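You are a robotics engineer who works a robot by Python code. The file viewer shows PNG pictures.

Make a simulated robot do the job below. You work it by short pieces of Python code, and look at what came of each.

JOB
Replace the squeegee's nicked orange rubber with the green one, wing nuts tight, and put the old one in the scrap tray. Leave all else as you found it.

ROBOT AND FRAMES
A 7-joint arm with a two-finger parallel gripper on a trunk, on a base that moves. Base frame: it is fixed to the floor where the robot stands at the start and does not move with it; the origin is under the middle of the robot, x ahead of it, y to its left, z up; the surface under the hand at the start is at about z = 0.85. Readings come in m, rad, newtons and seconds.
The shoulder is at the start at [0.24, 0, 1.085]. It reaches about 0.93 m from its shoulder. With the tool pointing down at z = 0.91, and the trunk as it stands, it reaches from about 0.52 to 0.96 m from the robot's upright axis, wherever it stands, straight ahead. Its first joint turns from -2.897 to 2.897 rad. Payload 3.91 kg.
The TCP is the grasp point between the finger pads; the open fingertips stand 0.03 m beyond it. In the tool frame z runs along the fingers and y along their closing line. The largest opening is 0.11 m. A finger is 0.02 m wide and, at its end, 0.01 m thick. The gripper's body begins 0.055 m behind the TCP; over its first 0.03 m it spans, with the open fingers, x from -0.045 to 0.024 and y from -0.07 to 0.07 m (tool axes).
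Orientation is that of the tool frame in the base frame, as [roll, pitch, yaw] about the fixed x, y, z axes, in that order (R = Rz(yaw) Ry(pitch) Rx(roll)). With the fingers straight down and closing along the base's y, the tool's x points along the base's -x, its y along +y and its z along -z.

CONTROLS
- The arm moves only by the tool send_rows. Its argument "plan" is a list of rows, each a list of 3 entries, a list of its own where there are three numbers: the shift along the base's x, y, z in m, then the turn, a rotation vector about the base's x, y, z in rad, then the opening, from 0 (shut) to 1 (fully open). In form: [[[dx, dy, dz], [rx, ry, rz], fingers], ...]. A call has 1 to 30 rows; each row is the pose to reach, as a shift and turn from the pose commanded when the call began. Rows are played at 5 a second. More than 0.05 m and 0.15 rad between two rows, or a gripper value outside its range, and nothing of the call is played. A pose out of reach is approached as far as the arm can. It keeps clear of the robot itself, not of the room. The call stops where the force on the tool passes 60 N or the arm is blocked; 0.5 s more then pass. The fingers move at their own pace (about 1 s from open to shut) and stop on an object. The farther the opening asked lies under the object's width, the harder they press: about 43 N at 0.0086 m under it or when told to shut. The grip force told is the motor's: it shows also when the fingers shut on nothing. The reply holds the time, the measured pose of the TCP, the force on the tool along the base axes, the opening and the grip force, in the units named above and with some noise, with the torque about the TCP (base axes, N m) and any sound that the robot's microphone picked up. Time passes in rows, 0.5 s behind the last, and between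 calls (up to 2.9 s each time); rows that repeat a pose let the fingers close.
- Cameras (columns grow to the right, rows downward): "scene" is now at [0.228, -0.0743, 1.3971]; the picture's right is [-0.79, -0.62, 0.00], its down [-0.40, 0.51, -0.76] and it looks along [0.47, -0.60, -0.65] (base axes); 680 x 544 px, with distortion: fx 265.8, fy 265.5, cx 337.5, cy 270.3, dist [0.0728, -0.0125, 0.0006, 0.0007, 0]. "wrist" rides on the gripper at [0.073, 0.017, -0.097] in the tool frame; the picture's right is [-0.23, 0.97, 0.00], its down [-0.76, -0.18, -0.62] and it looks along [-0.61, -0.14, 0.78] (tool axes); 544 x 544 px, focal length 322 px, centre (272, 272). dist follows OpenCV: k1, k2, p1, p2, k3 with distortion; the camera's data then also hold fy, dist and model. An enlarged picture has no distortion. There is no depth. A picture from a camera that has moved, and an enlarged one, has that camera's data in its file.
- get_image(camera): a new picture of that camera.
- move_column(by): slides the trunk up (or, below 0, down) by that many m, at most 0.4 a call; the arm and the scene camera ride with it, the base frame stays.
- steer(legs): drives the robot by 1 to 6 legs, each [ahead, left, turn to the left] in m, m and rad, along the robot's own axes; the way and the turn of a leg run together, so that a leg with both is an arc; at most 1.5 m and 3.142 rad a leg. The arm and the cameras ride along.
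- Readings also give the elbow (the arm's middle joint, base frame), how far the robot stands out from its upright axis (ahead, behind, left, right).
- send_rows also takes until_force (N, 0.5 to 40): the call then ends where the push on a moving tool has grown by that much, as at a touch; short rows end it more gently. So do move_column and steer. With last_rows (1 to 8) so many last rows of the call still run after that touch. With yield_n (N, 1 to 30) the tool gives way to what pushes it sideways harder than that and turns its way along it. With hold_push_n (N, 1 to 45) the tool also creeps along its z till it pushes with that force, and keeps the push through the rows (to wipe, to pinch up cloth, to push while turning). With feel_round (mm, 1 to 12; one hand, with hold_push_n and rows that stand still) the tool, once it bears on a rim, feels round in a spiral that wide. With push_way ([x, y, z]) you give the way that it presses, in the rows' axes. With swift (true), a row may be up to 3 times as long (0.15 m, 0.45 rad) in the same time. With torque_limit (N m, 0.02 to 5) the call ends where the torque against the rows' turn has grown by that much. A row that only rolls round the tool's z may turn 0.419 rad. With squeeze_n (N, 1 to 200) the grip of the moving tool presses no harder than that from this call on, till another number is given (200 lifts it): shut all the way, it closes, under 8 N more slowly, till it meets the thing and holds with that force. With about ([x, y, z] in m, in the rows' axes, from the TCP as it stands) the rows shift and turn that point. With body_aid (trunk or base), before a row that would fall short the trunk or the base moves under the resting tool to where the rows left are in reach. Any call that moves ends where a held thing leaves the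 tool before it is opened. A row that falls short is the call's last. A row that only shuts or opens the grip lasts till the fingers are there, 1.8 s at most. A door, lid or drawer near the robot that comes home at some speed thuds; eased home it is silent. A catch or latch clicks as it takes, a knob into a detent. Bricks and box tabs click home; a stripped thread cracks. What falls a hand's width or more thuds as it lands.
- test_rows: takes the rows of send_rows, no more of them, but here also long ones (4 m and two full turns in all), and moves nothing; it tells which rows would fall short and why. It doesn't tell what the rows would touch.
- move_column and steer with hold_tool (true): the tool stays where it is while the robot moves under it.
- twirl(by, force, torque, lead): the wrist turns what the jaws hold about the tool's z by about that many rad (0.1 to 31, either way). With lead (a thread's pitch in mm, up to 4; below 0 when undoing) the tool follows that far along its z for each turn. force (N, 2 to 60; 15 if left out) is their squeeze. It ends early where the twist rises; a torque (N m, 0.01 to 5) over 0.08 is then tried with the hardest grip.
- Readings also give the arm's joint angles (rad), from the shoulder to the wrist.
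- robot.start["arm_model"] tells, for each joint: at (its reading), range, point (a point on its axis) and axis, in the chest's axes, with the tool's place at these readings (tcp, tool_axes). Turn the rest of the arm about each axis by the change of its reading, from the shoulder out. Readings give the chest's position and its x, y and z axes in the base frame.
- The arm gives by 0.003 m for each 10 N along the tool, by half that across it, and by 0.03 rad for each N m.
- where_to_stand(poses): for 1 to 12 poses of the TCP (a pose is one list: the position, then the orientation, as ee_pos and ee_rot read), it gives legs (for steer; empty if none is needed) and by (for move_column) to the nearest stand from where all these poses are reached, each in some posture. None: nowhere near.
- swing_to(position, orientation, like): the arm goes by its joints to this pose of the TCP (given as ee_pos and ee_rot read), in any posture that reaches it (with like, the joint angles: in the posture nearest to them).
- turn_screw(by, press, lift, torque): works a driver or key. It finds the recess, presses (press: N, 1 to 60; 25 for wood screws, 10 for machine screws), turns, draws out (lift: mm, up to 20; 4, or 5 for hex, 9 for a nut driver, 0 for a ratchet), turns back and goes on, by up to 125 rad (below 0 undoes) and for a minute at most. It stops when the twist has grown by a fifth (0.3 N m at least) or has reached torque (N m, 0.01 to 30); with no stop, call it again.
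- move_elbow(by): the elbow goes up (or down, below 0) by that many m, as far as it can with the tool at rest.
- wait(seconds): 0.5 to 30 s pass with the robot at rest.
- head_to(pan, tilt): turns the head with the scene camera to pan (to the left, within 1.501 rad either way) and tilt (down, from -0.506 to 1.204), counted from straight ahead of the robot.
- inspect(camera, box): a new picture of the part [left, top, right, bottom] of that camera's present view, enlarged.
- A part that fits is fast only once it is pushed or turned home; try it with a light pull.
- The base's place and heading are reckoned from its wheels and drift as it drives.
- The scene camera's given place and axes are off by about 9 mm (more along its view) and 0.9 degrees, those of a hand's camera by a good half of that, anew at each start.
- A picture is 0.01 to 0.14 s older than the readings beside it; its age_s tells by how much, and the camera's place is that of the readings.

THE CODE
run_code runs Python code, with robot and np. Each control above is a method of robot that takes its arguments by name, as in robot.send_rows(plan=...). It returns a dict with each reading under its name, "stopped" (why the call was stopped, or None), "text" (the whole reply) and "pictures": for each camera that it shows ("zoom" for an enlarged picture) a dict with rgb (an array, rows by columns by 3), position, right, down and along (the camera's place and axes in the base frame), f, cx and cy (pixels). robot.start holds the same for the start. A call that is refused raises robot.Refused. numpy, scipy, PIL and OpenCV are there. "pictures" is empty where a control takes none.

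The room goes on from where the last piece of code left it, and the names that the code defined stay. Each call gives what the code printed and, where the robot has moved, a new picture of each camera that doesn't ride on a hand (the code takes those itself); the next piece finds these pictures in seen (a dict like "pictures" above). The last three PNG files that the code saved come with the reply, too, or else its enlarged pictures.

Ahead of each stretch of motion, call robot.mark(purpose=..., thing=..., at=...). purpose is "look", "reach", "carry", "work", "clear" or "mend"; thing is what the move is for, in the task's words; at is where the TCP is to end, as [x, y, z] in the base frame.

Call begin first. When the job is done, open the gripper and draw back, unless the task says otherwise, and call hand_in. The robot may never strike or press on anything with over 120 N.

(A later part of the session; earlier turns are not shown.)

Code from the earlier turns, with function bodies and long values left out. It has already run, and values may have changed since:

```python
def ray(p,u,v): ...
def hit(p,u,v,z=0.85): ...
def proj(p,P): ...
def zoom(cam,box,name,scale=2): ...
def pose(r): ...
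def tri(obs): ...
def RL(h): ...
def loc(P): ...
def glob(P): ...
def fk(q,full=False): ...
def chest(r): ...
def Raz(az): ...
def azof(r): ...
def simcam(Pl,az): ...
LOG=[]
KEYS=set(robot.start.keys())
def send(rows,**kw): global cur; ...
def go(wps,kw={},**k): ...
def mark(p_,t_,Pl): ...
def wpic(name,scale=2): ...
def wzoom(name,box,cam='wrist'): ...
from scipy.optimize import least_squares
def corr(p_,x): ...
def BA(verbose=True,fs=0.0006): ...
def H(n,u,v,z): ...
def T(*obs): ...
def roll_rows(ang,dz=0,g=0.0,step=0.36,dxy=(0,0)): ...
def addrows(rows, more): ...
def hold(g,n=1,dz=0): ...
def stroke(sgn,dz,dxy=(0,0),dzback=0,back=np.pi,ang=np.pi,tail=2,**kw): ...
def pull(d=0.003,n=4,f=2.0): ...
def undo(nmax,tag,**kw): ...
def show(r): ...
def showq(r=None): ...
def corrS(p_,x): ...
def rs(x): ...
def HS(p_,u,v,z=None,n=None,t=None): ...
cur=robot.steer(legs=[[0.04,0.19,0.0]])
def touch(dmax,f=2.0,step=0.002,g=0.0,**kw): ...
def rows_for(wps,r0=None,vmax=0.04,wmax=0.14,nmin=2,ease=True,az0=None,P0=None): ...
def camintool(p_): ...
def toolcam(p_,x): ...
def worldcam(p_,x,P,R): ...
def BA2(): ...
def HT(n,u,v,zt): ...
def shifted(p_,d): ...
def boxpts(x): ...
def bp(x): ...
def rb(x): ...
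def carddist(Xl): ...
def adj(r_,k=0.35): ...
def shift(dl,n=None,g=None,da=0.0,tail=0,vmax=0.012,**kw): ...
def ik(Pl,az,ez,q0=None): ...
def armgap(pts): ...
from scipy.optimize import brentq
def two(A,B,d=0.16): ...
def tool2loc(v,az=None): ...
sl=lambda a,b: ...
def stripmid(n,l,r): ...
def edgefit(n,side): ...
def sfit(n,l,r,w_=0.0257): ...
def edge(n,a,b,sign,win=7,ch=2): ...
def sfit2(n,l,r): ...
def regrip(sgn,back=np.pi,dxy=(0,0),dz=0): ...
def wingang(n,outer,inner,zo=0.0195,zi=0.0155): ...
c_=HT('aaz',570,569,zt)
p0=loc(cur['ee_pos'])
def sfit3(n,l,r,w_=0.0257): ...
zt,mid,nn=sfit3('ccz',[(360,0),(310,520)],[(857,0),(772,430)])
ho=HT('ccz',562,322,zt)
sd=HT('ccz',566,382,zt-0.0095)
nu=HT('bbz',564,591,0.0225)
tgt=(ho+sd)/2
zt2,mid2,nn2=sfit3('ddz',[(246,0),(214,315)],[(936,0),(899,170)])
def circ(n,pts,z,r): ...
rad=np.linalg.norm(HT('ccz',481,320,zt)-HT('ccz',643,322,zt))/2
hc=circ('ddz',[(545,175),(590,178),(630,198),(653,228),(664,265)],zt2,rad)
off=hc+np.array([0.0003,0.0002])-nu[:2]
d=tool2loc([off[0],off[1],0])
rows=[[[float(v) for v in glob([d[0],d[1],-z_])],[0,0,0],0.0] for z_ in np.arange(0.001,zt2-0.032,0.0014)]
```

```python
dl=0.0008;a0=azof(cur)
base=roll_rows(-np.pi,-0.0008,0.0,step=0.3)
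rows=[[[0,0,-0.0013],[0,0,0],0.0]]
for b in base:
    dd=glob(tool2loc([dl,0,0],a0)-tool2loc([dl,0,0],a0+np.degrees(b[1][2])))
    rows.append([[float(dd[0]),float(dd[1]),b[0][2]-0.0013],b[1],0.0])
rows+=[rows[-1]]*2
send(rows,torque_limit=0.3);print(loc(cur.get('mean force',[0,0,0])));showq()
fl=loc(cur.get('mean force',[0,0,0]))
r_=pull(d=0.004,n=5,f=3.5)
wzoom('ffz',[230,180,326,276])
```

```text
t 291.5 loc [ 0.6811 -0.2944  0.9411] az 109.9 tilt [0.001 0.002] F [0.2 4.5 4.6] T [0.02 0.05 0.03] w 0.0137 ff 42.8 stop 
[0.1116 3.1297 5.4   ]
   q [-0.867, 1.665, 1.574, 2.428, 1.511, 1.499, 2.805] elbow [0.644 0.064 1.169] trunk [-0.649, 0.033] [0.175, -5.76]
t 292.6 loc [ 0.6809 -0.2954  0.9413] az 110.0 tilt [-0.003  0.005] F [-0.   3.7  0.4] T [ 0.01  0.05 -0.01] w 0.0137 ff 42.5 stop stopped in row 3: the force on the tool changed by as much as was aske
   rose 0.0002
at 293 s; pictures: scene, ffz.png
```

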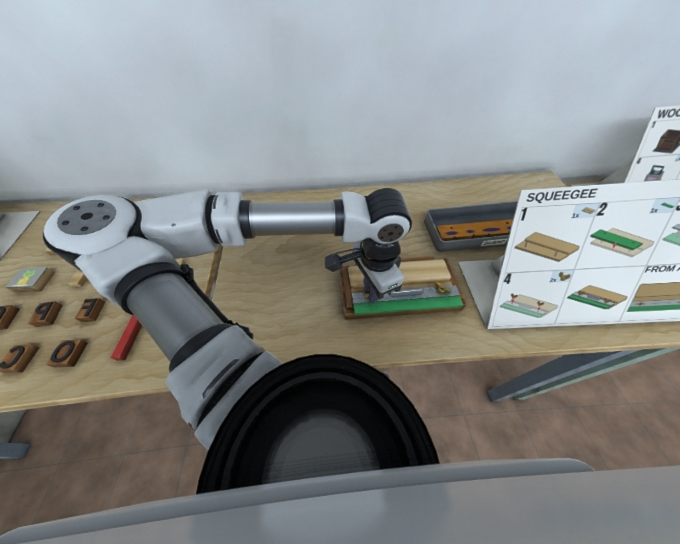

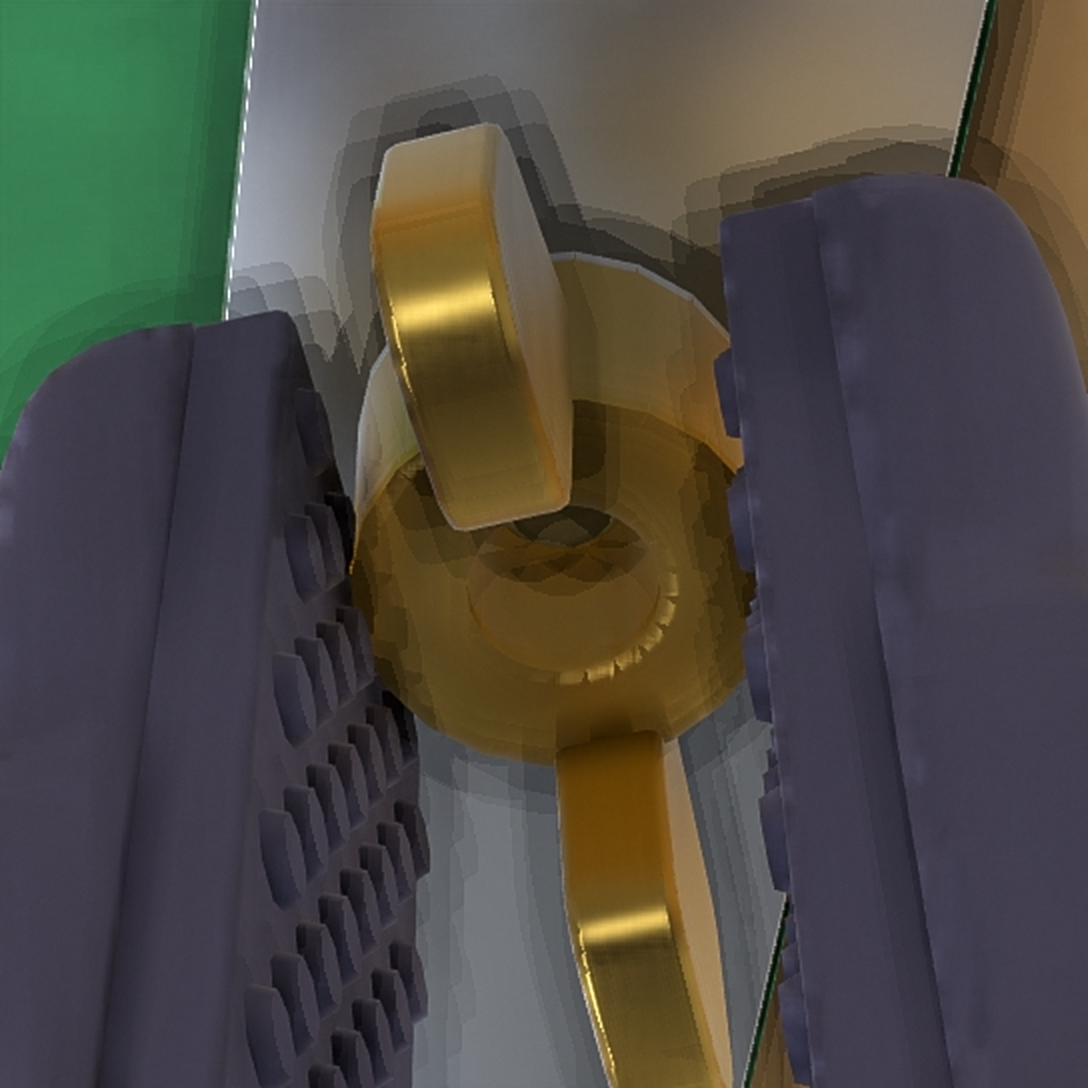

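```python
a=tuple(tool2loc([0.0009,0,0],110)[:2]);tL=1
for i in range(6):
    r_=stroke(-1,-0.0005,dxy=a,dzback=-0.0005 if i==0 else 0,tail=0);tL+=1;a=adj(r_)
    if i==0: wzoom('ggz',[230,180,326,276])
    if r_['stopped'] or abs(r_['width']-0.014)>0.002 or abs(azof(r_)-110)>4 or r_['ft_torque'][2]>0.12: print('check');break
print(tL);wzoom('hhz',[230,180,326,276]);showq()
```

```text
t 299.1 loc [ 0.6812 -0.2952  0.9405] az 109.8 tilt [-0.004  0.005] F [0.  0.4 0.2] T [-0.01  0.03 -0.01] w 0.0137 ff 43.1 stop 
t 305.0 loc [ 0.6814 -0.2954  0.94  ] az 109.8 tilt [-0.002  0.001] F [-0.8 -0.1 -0.2] T [ 0.01 -0.02  0.08] w 0.0137 ff 43.2 stop 
t 310.7 loc [ 0.6808 -0.294   0.9386] az 109.8 tilt [-0.003  0.002] F [-0.6  2.3  0.3] T [ 0.06 -0.01  0.01] w 0.0137 ff 43.7 stop 
t 316.6 loc [ 0.6809 -0.2944  0.9385] az 110.0 tilt [0.002 0.003] F [-0.4  0.  -0.1] T [-0.01  0.05  0.08] w 0.0137 ff 42.9 stop 
t 322.6 loc [ 0.6813 -0.294   0.9377] az 109.6 tilt [-0.003  0.004] F [ 0.3 -1.4  1.4] T [-0.01 -0.    0.05] w 0.0137 ff 43.0 stop 
t 328.6 loc [ 0.6812 -0.2949  0.9379] az 110.0 tilt [-0.003  0.002] F [0.1 0.7 0.5] T [-0.04  0.03  0.04] w 0.0137 ff 43.4 stop 
7
   q [-0.867, 1.672, 1.597, 2.429, 1.522, 1.48, 2.805] elbow [0.642 0.063 1.174] trunk [-0.656, 0.027] [0.175, -5.76]
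at 329 s; pictures: scene, ggz.png, hhz.png
```

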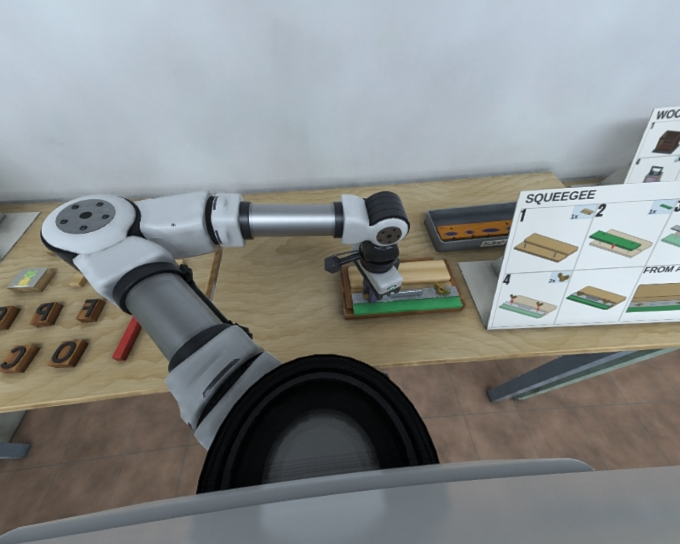

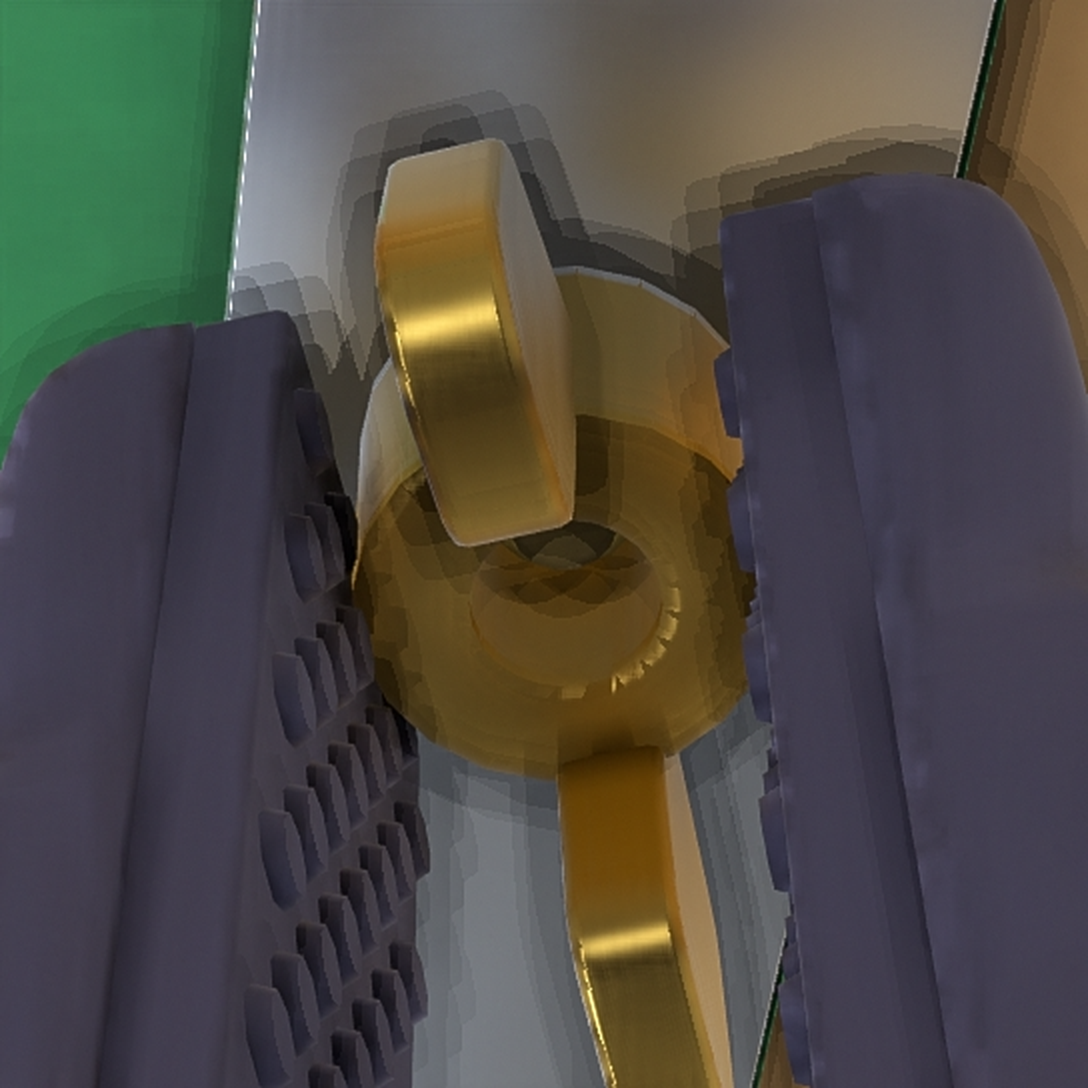

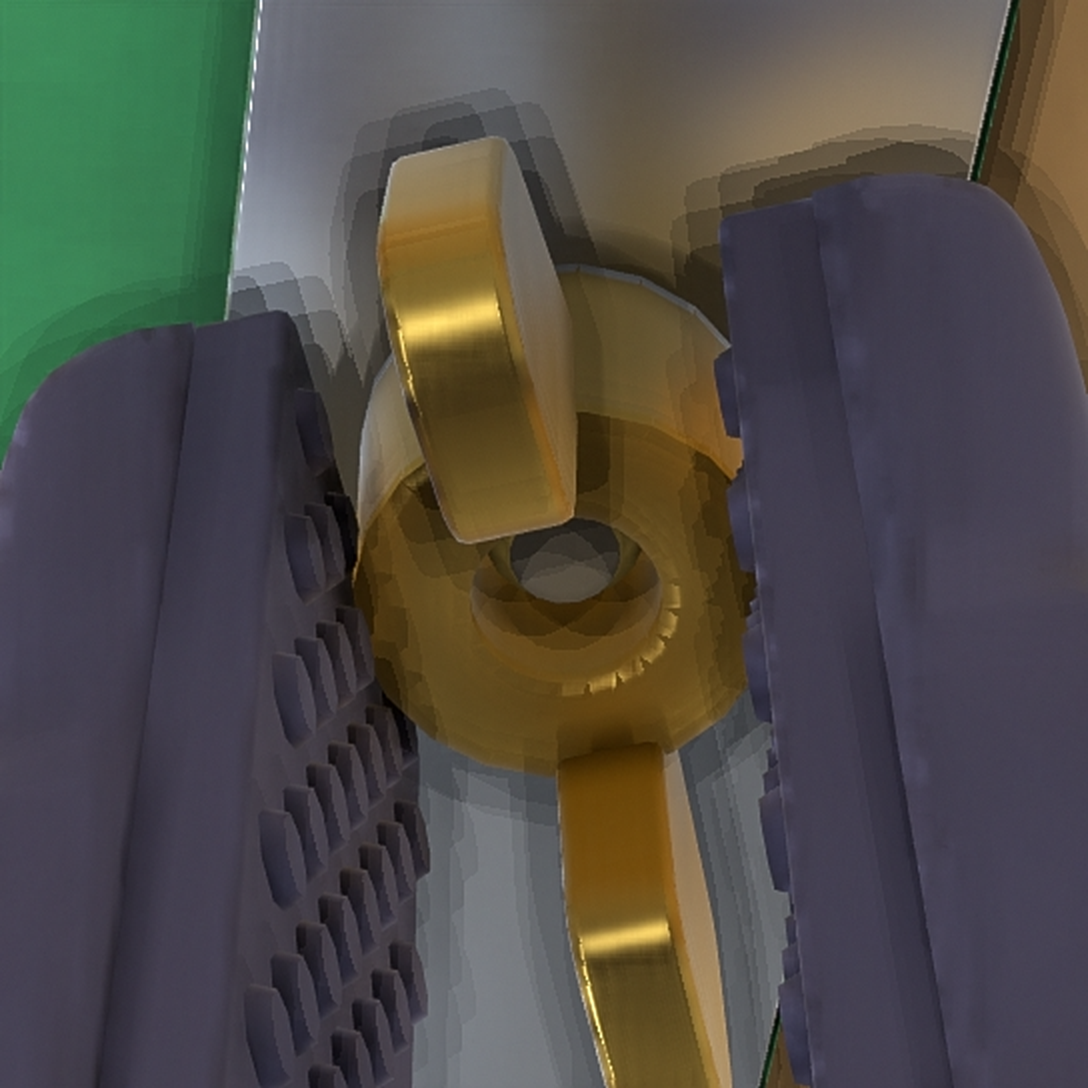

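```python
regrip(-1,dxy=a,dz=-0.0008)
r_=send(roll_rows(-np.pi,-0.0005,0.0,step=0.22),torque_limit=0.2)
wzoom('iiz',[230,180,326,276])
if not r_['stopped']:
    regrip(-1)
    angs=np.r_[np.arange(0.09,0.55,0.09),0.54+0.038*np.arange(1,25)]
    r_=send([[[0,0,-0.0001*min(1,float(a_))],[0,0,-float(a_)],0.0] for a_ in angs],torque_limit=0.44);print(r_['text'][-200:])
    wzoom('jjz',[230,180,326,276])
```

```text
t 332.6 loc [ 0.6815 -0.2954  0.9365] az 290.0 tilt [0.004 0.003] F [1.5 0.4 0.8] T [-0.01 -0.04 -0.01] w 0.0137 ff 43.5 stop 
t 336.0 loc [ 0.6804 -0.2936  0.9355] az 110.0 tilt [-0.005  0.003] F [0.  2.2 0.1] T [-0.04  0.06  0.04] w 0.0137 ff 43.1 stop 
t 340.1 loc [ 0.6813 -0.2956  0.9361] az 290.0 tilt [ 0.001 -0.002] F [-0.5 -0.2 -0.8] T [-0.01  0.05  0.  ] w 0.0137 ff 43.2 stop 
t 348.1 loc [ 0.681  -0.2945  0.935 ] az 231.7 tilt [-0.001  0.002] F [-0.5 -0.3 -0.9] T [ 0.15  0.05 -0.16] w 0.013 ff 42.5 stop stopped in row 20: the torque grew by the amount asked; the commanded 
xes: [[0.9327, -0.3606, 0.0], [0.3606, 0.9327, 0.0], [0.0, 0.0, 1.0]]
head pan, tilt: [-0.101, 0.949]
stopped in row 20: the torque grew by the amount asked; the commanded pose is now the measured one
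at 348 s; pictures: scene, iiz.png, jjz.png
```

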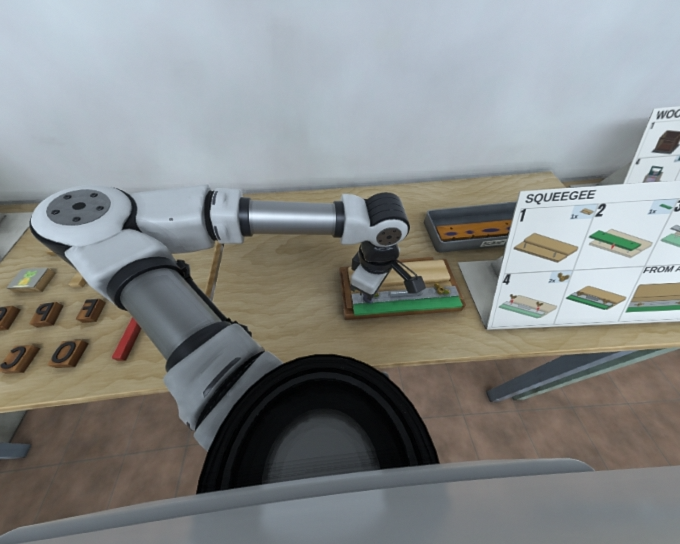

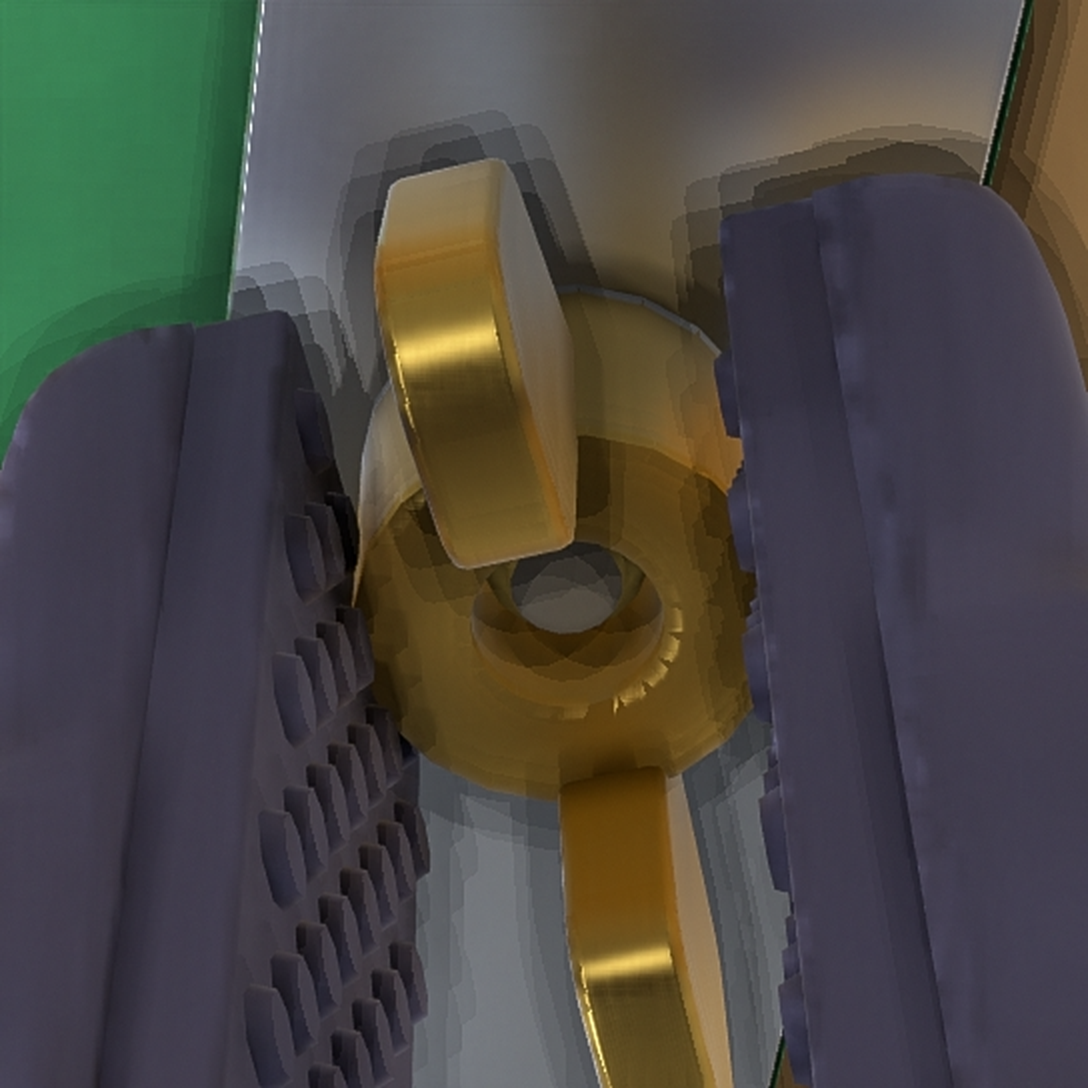

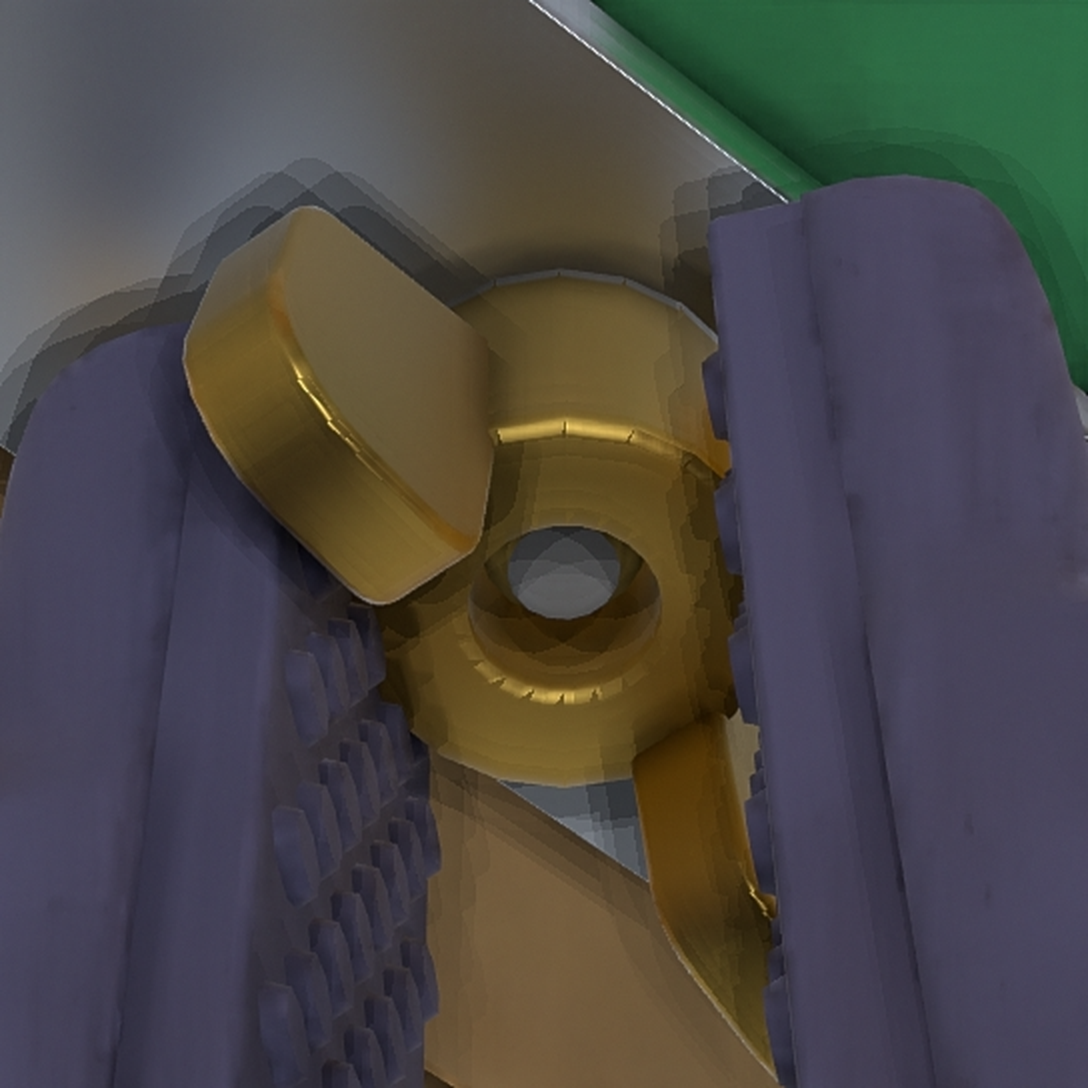

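```python
p0=loc(cur['ee_pos']);a0=azof(cur)
mark('clear','squeegee',(0.70,-0.20,1.06))
send(hold(0.034/0.11))
go([((p0[0],p0[1],0.965),a0,0.04),((0.685,-0.265,1.025),a0,0.09),((0.70,-0.20,1.06),a0,0.11)],vmax=0.035)
wpic('end');wzoom('send',[335,235,480,330],'scene');wzoom('send2',[400,160,600,340],'scene')
print([ (r_['t'],k,r_[k]) for r_ in LOG for k in r_ if 'sound' in k or 'hear' in k or 'micro' in k])
print({k for r_ in LOG for k in r_ if not k.startswith('stopped')}-KEYS)
```

```text
t 348.9 loc [ 0.681  -0.2944  0.935 ] az 231.9 tilt [ 0. -0.] F [0.9 0.1 0.2] T [ 0.01 -0.02 -0.02] w 0.034 ff 0.1 stop 
t 350.5 loc [ 0.7021 -0.1988  1.0615] az 231.9 tilt [-0.004 -0.004] F [ 0.5  0.3 -0.8] T [0.01 0.01 0.01] w 0.11 ff 0.1 stop 
[]
{'mean force', "joints allow a turn about the tool's z of"}
at 350 s; pictures: scene, end.png, send.png, send2.png
```

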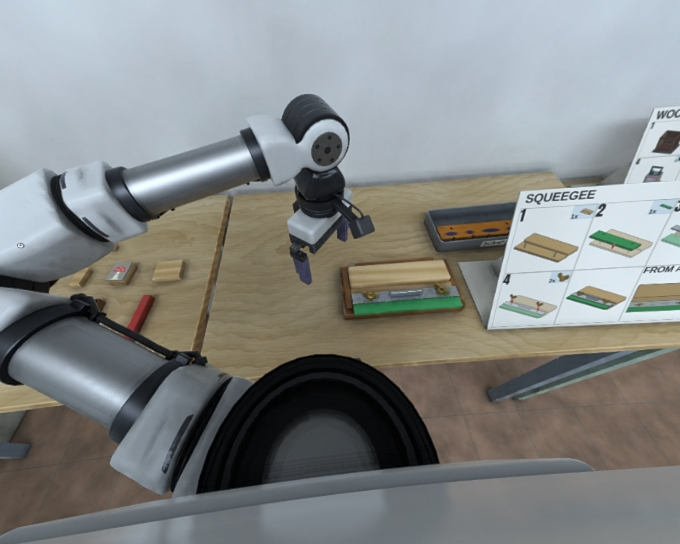

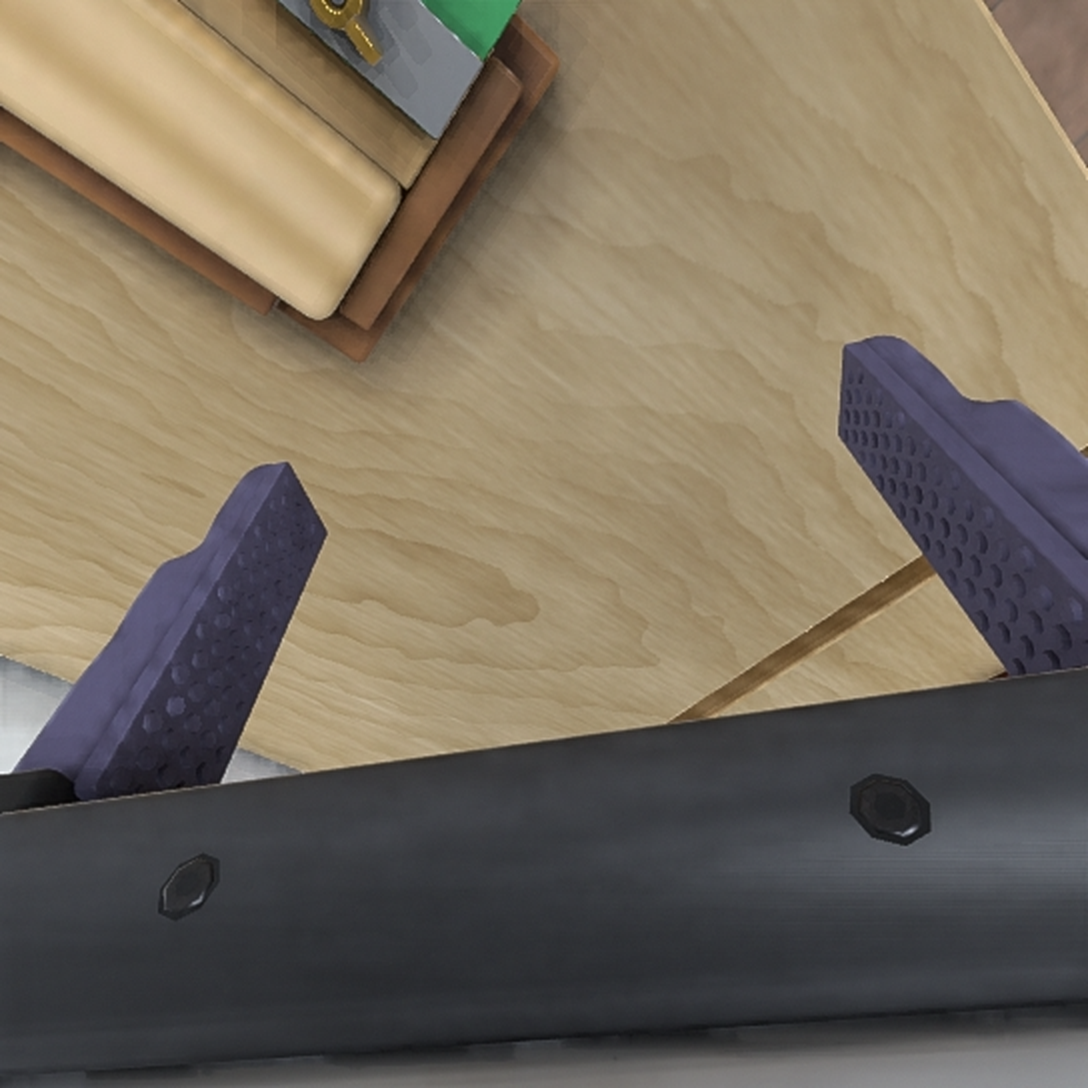

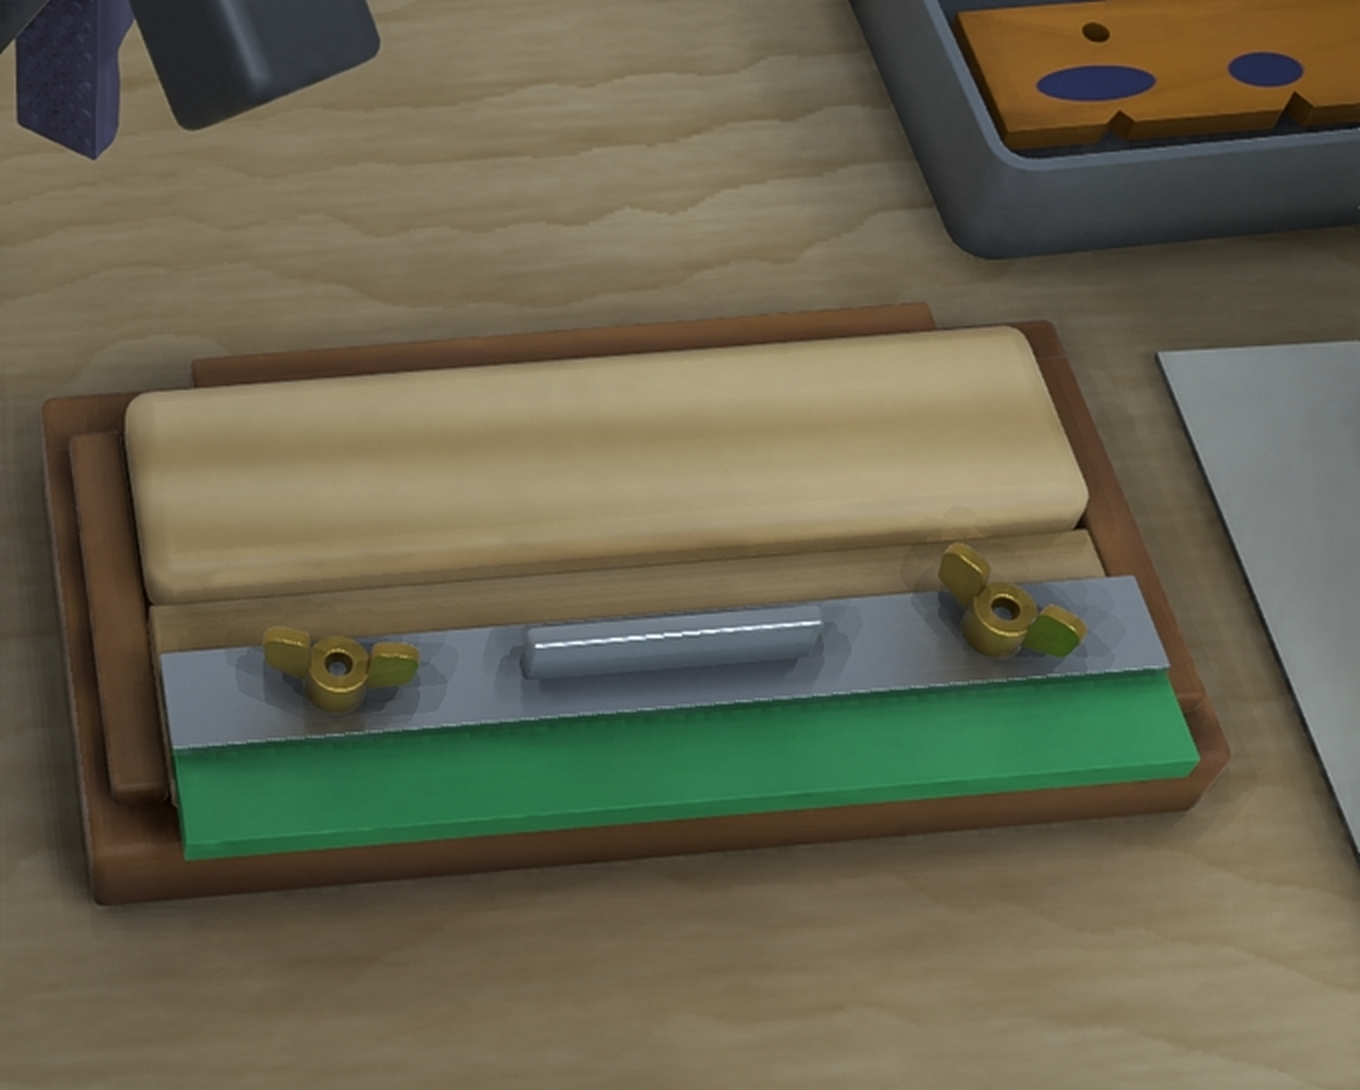

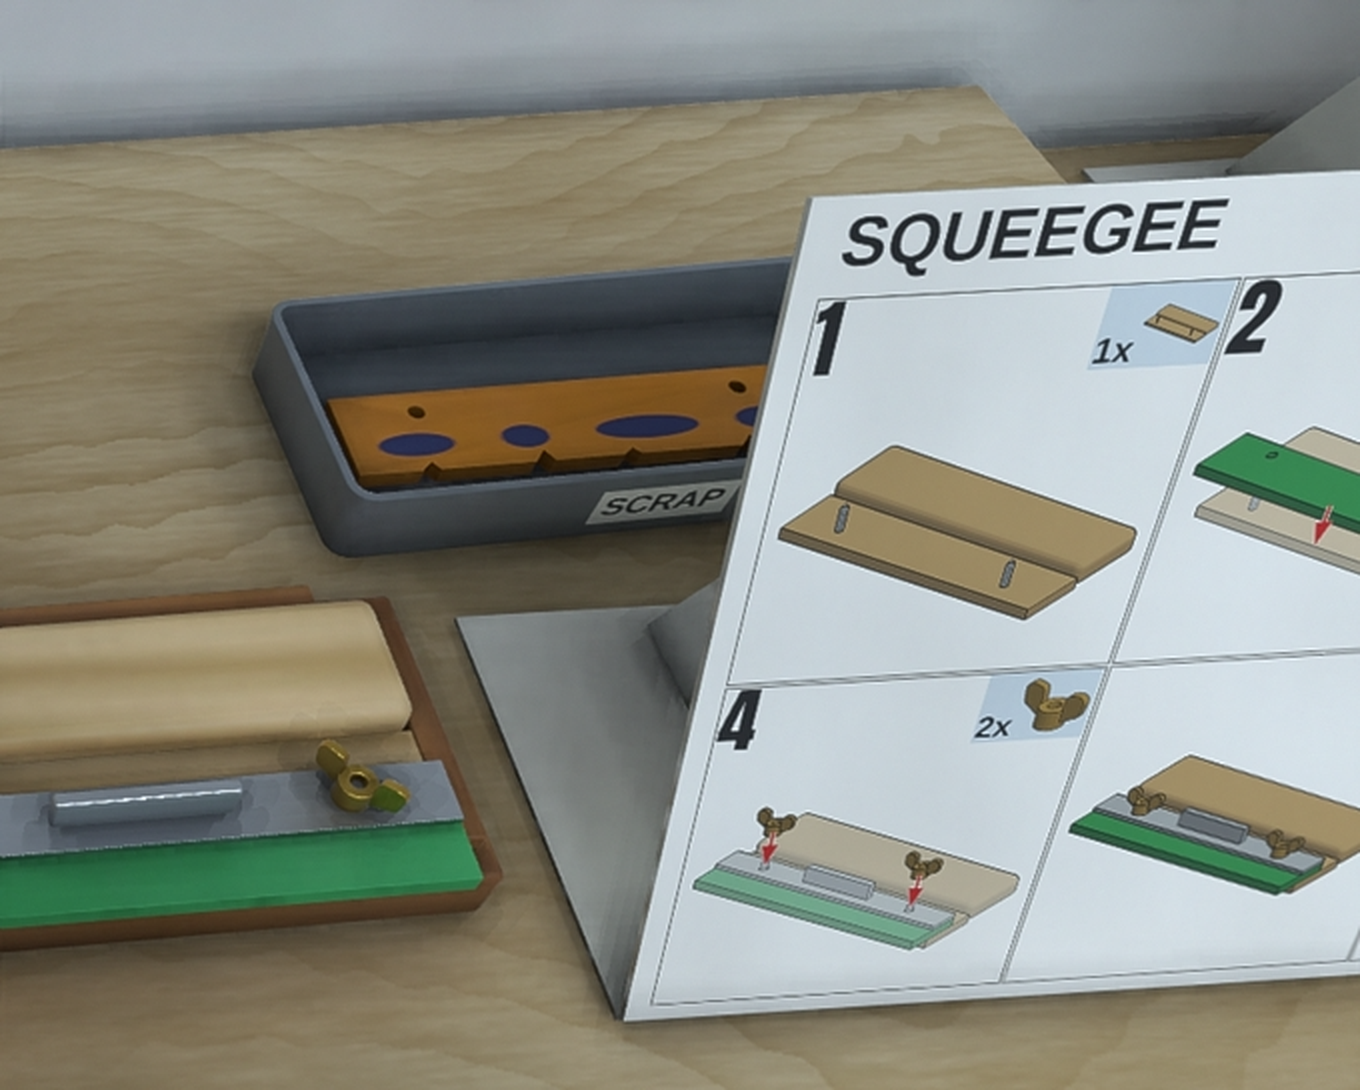

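Request:
hand_in()

```text
Handed in.
```

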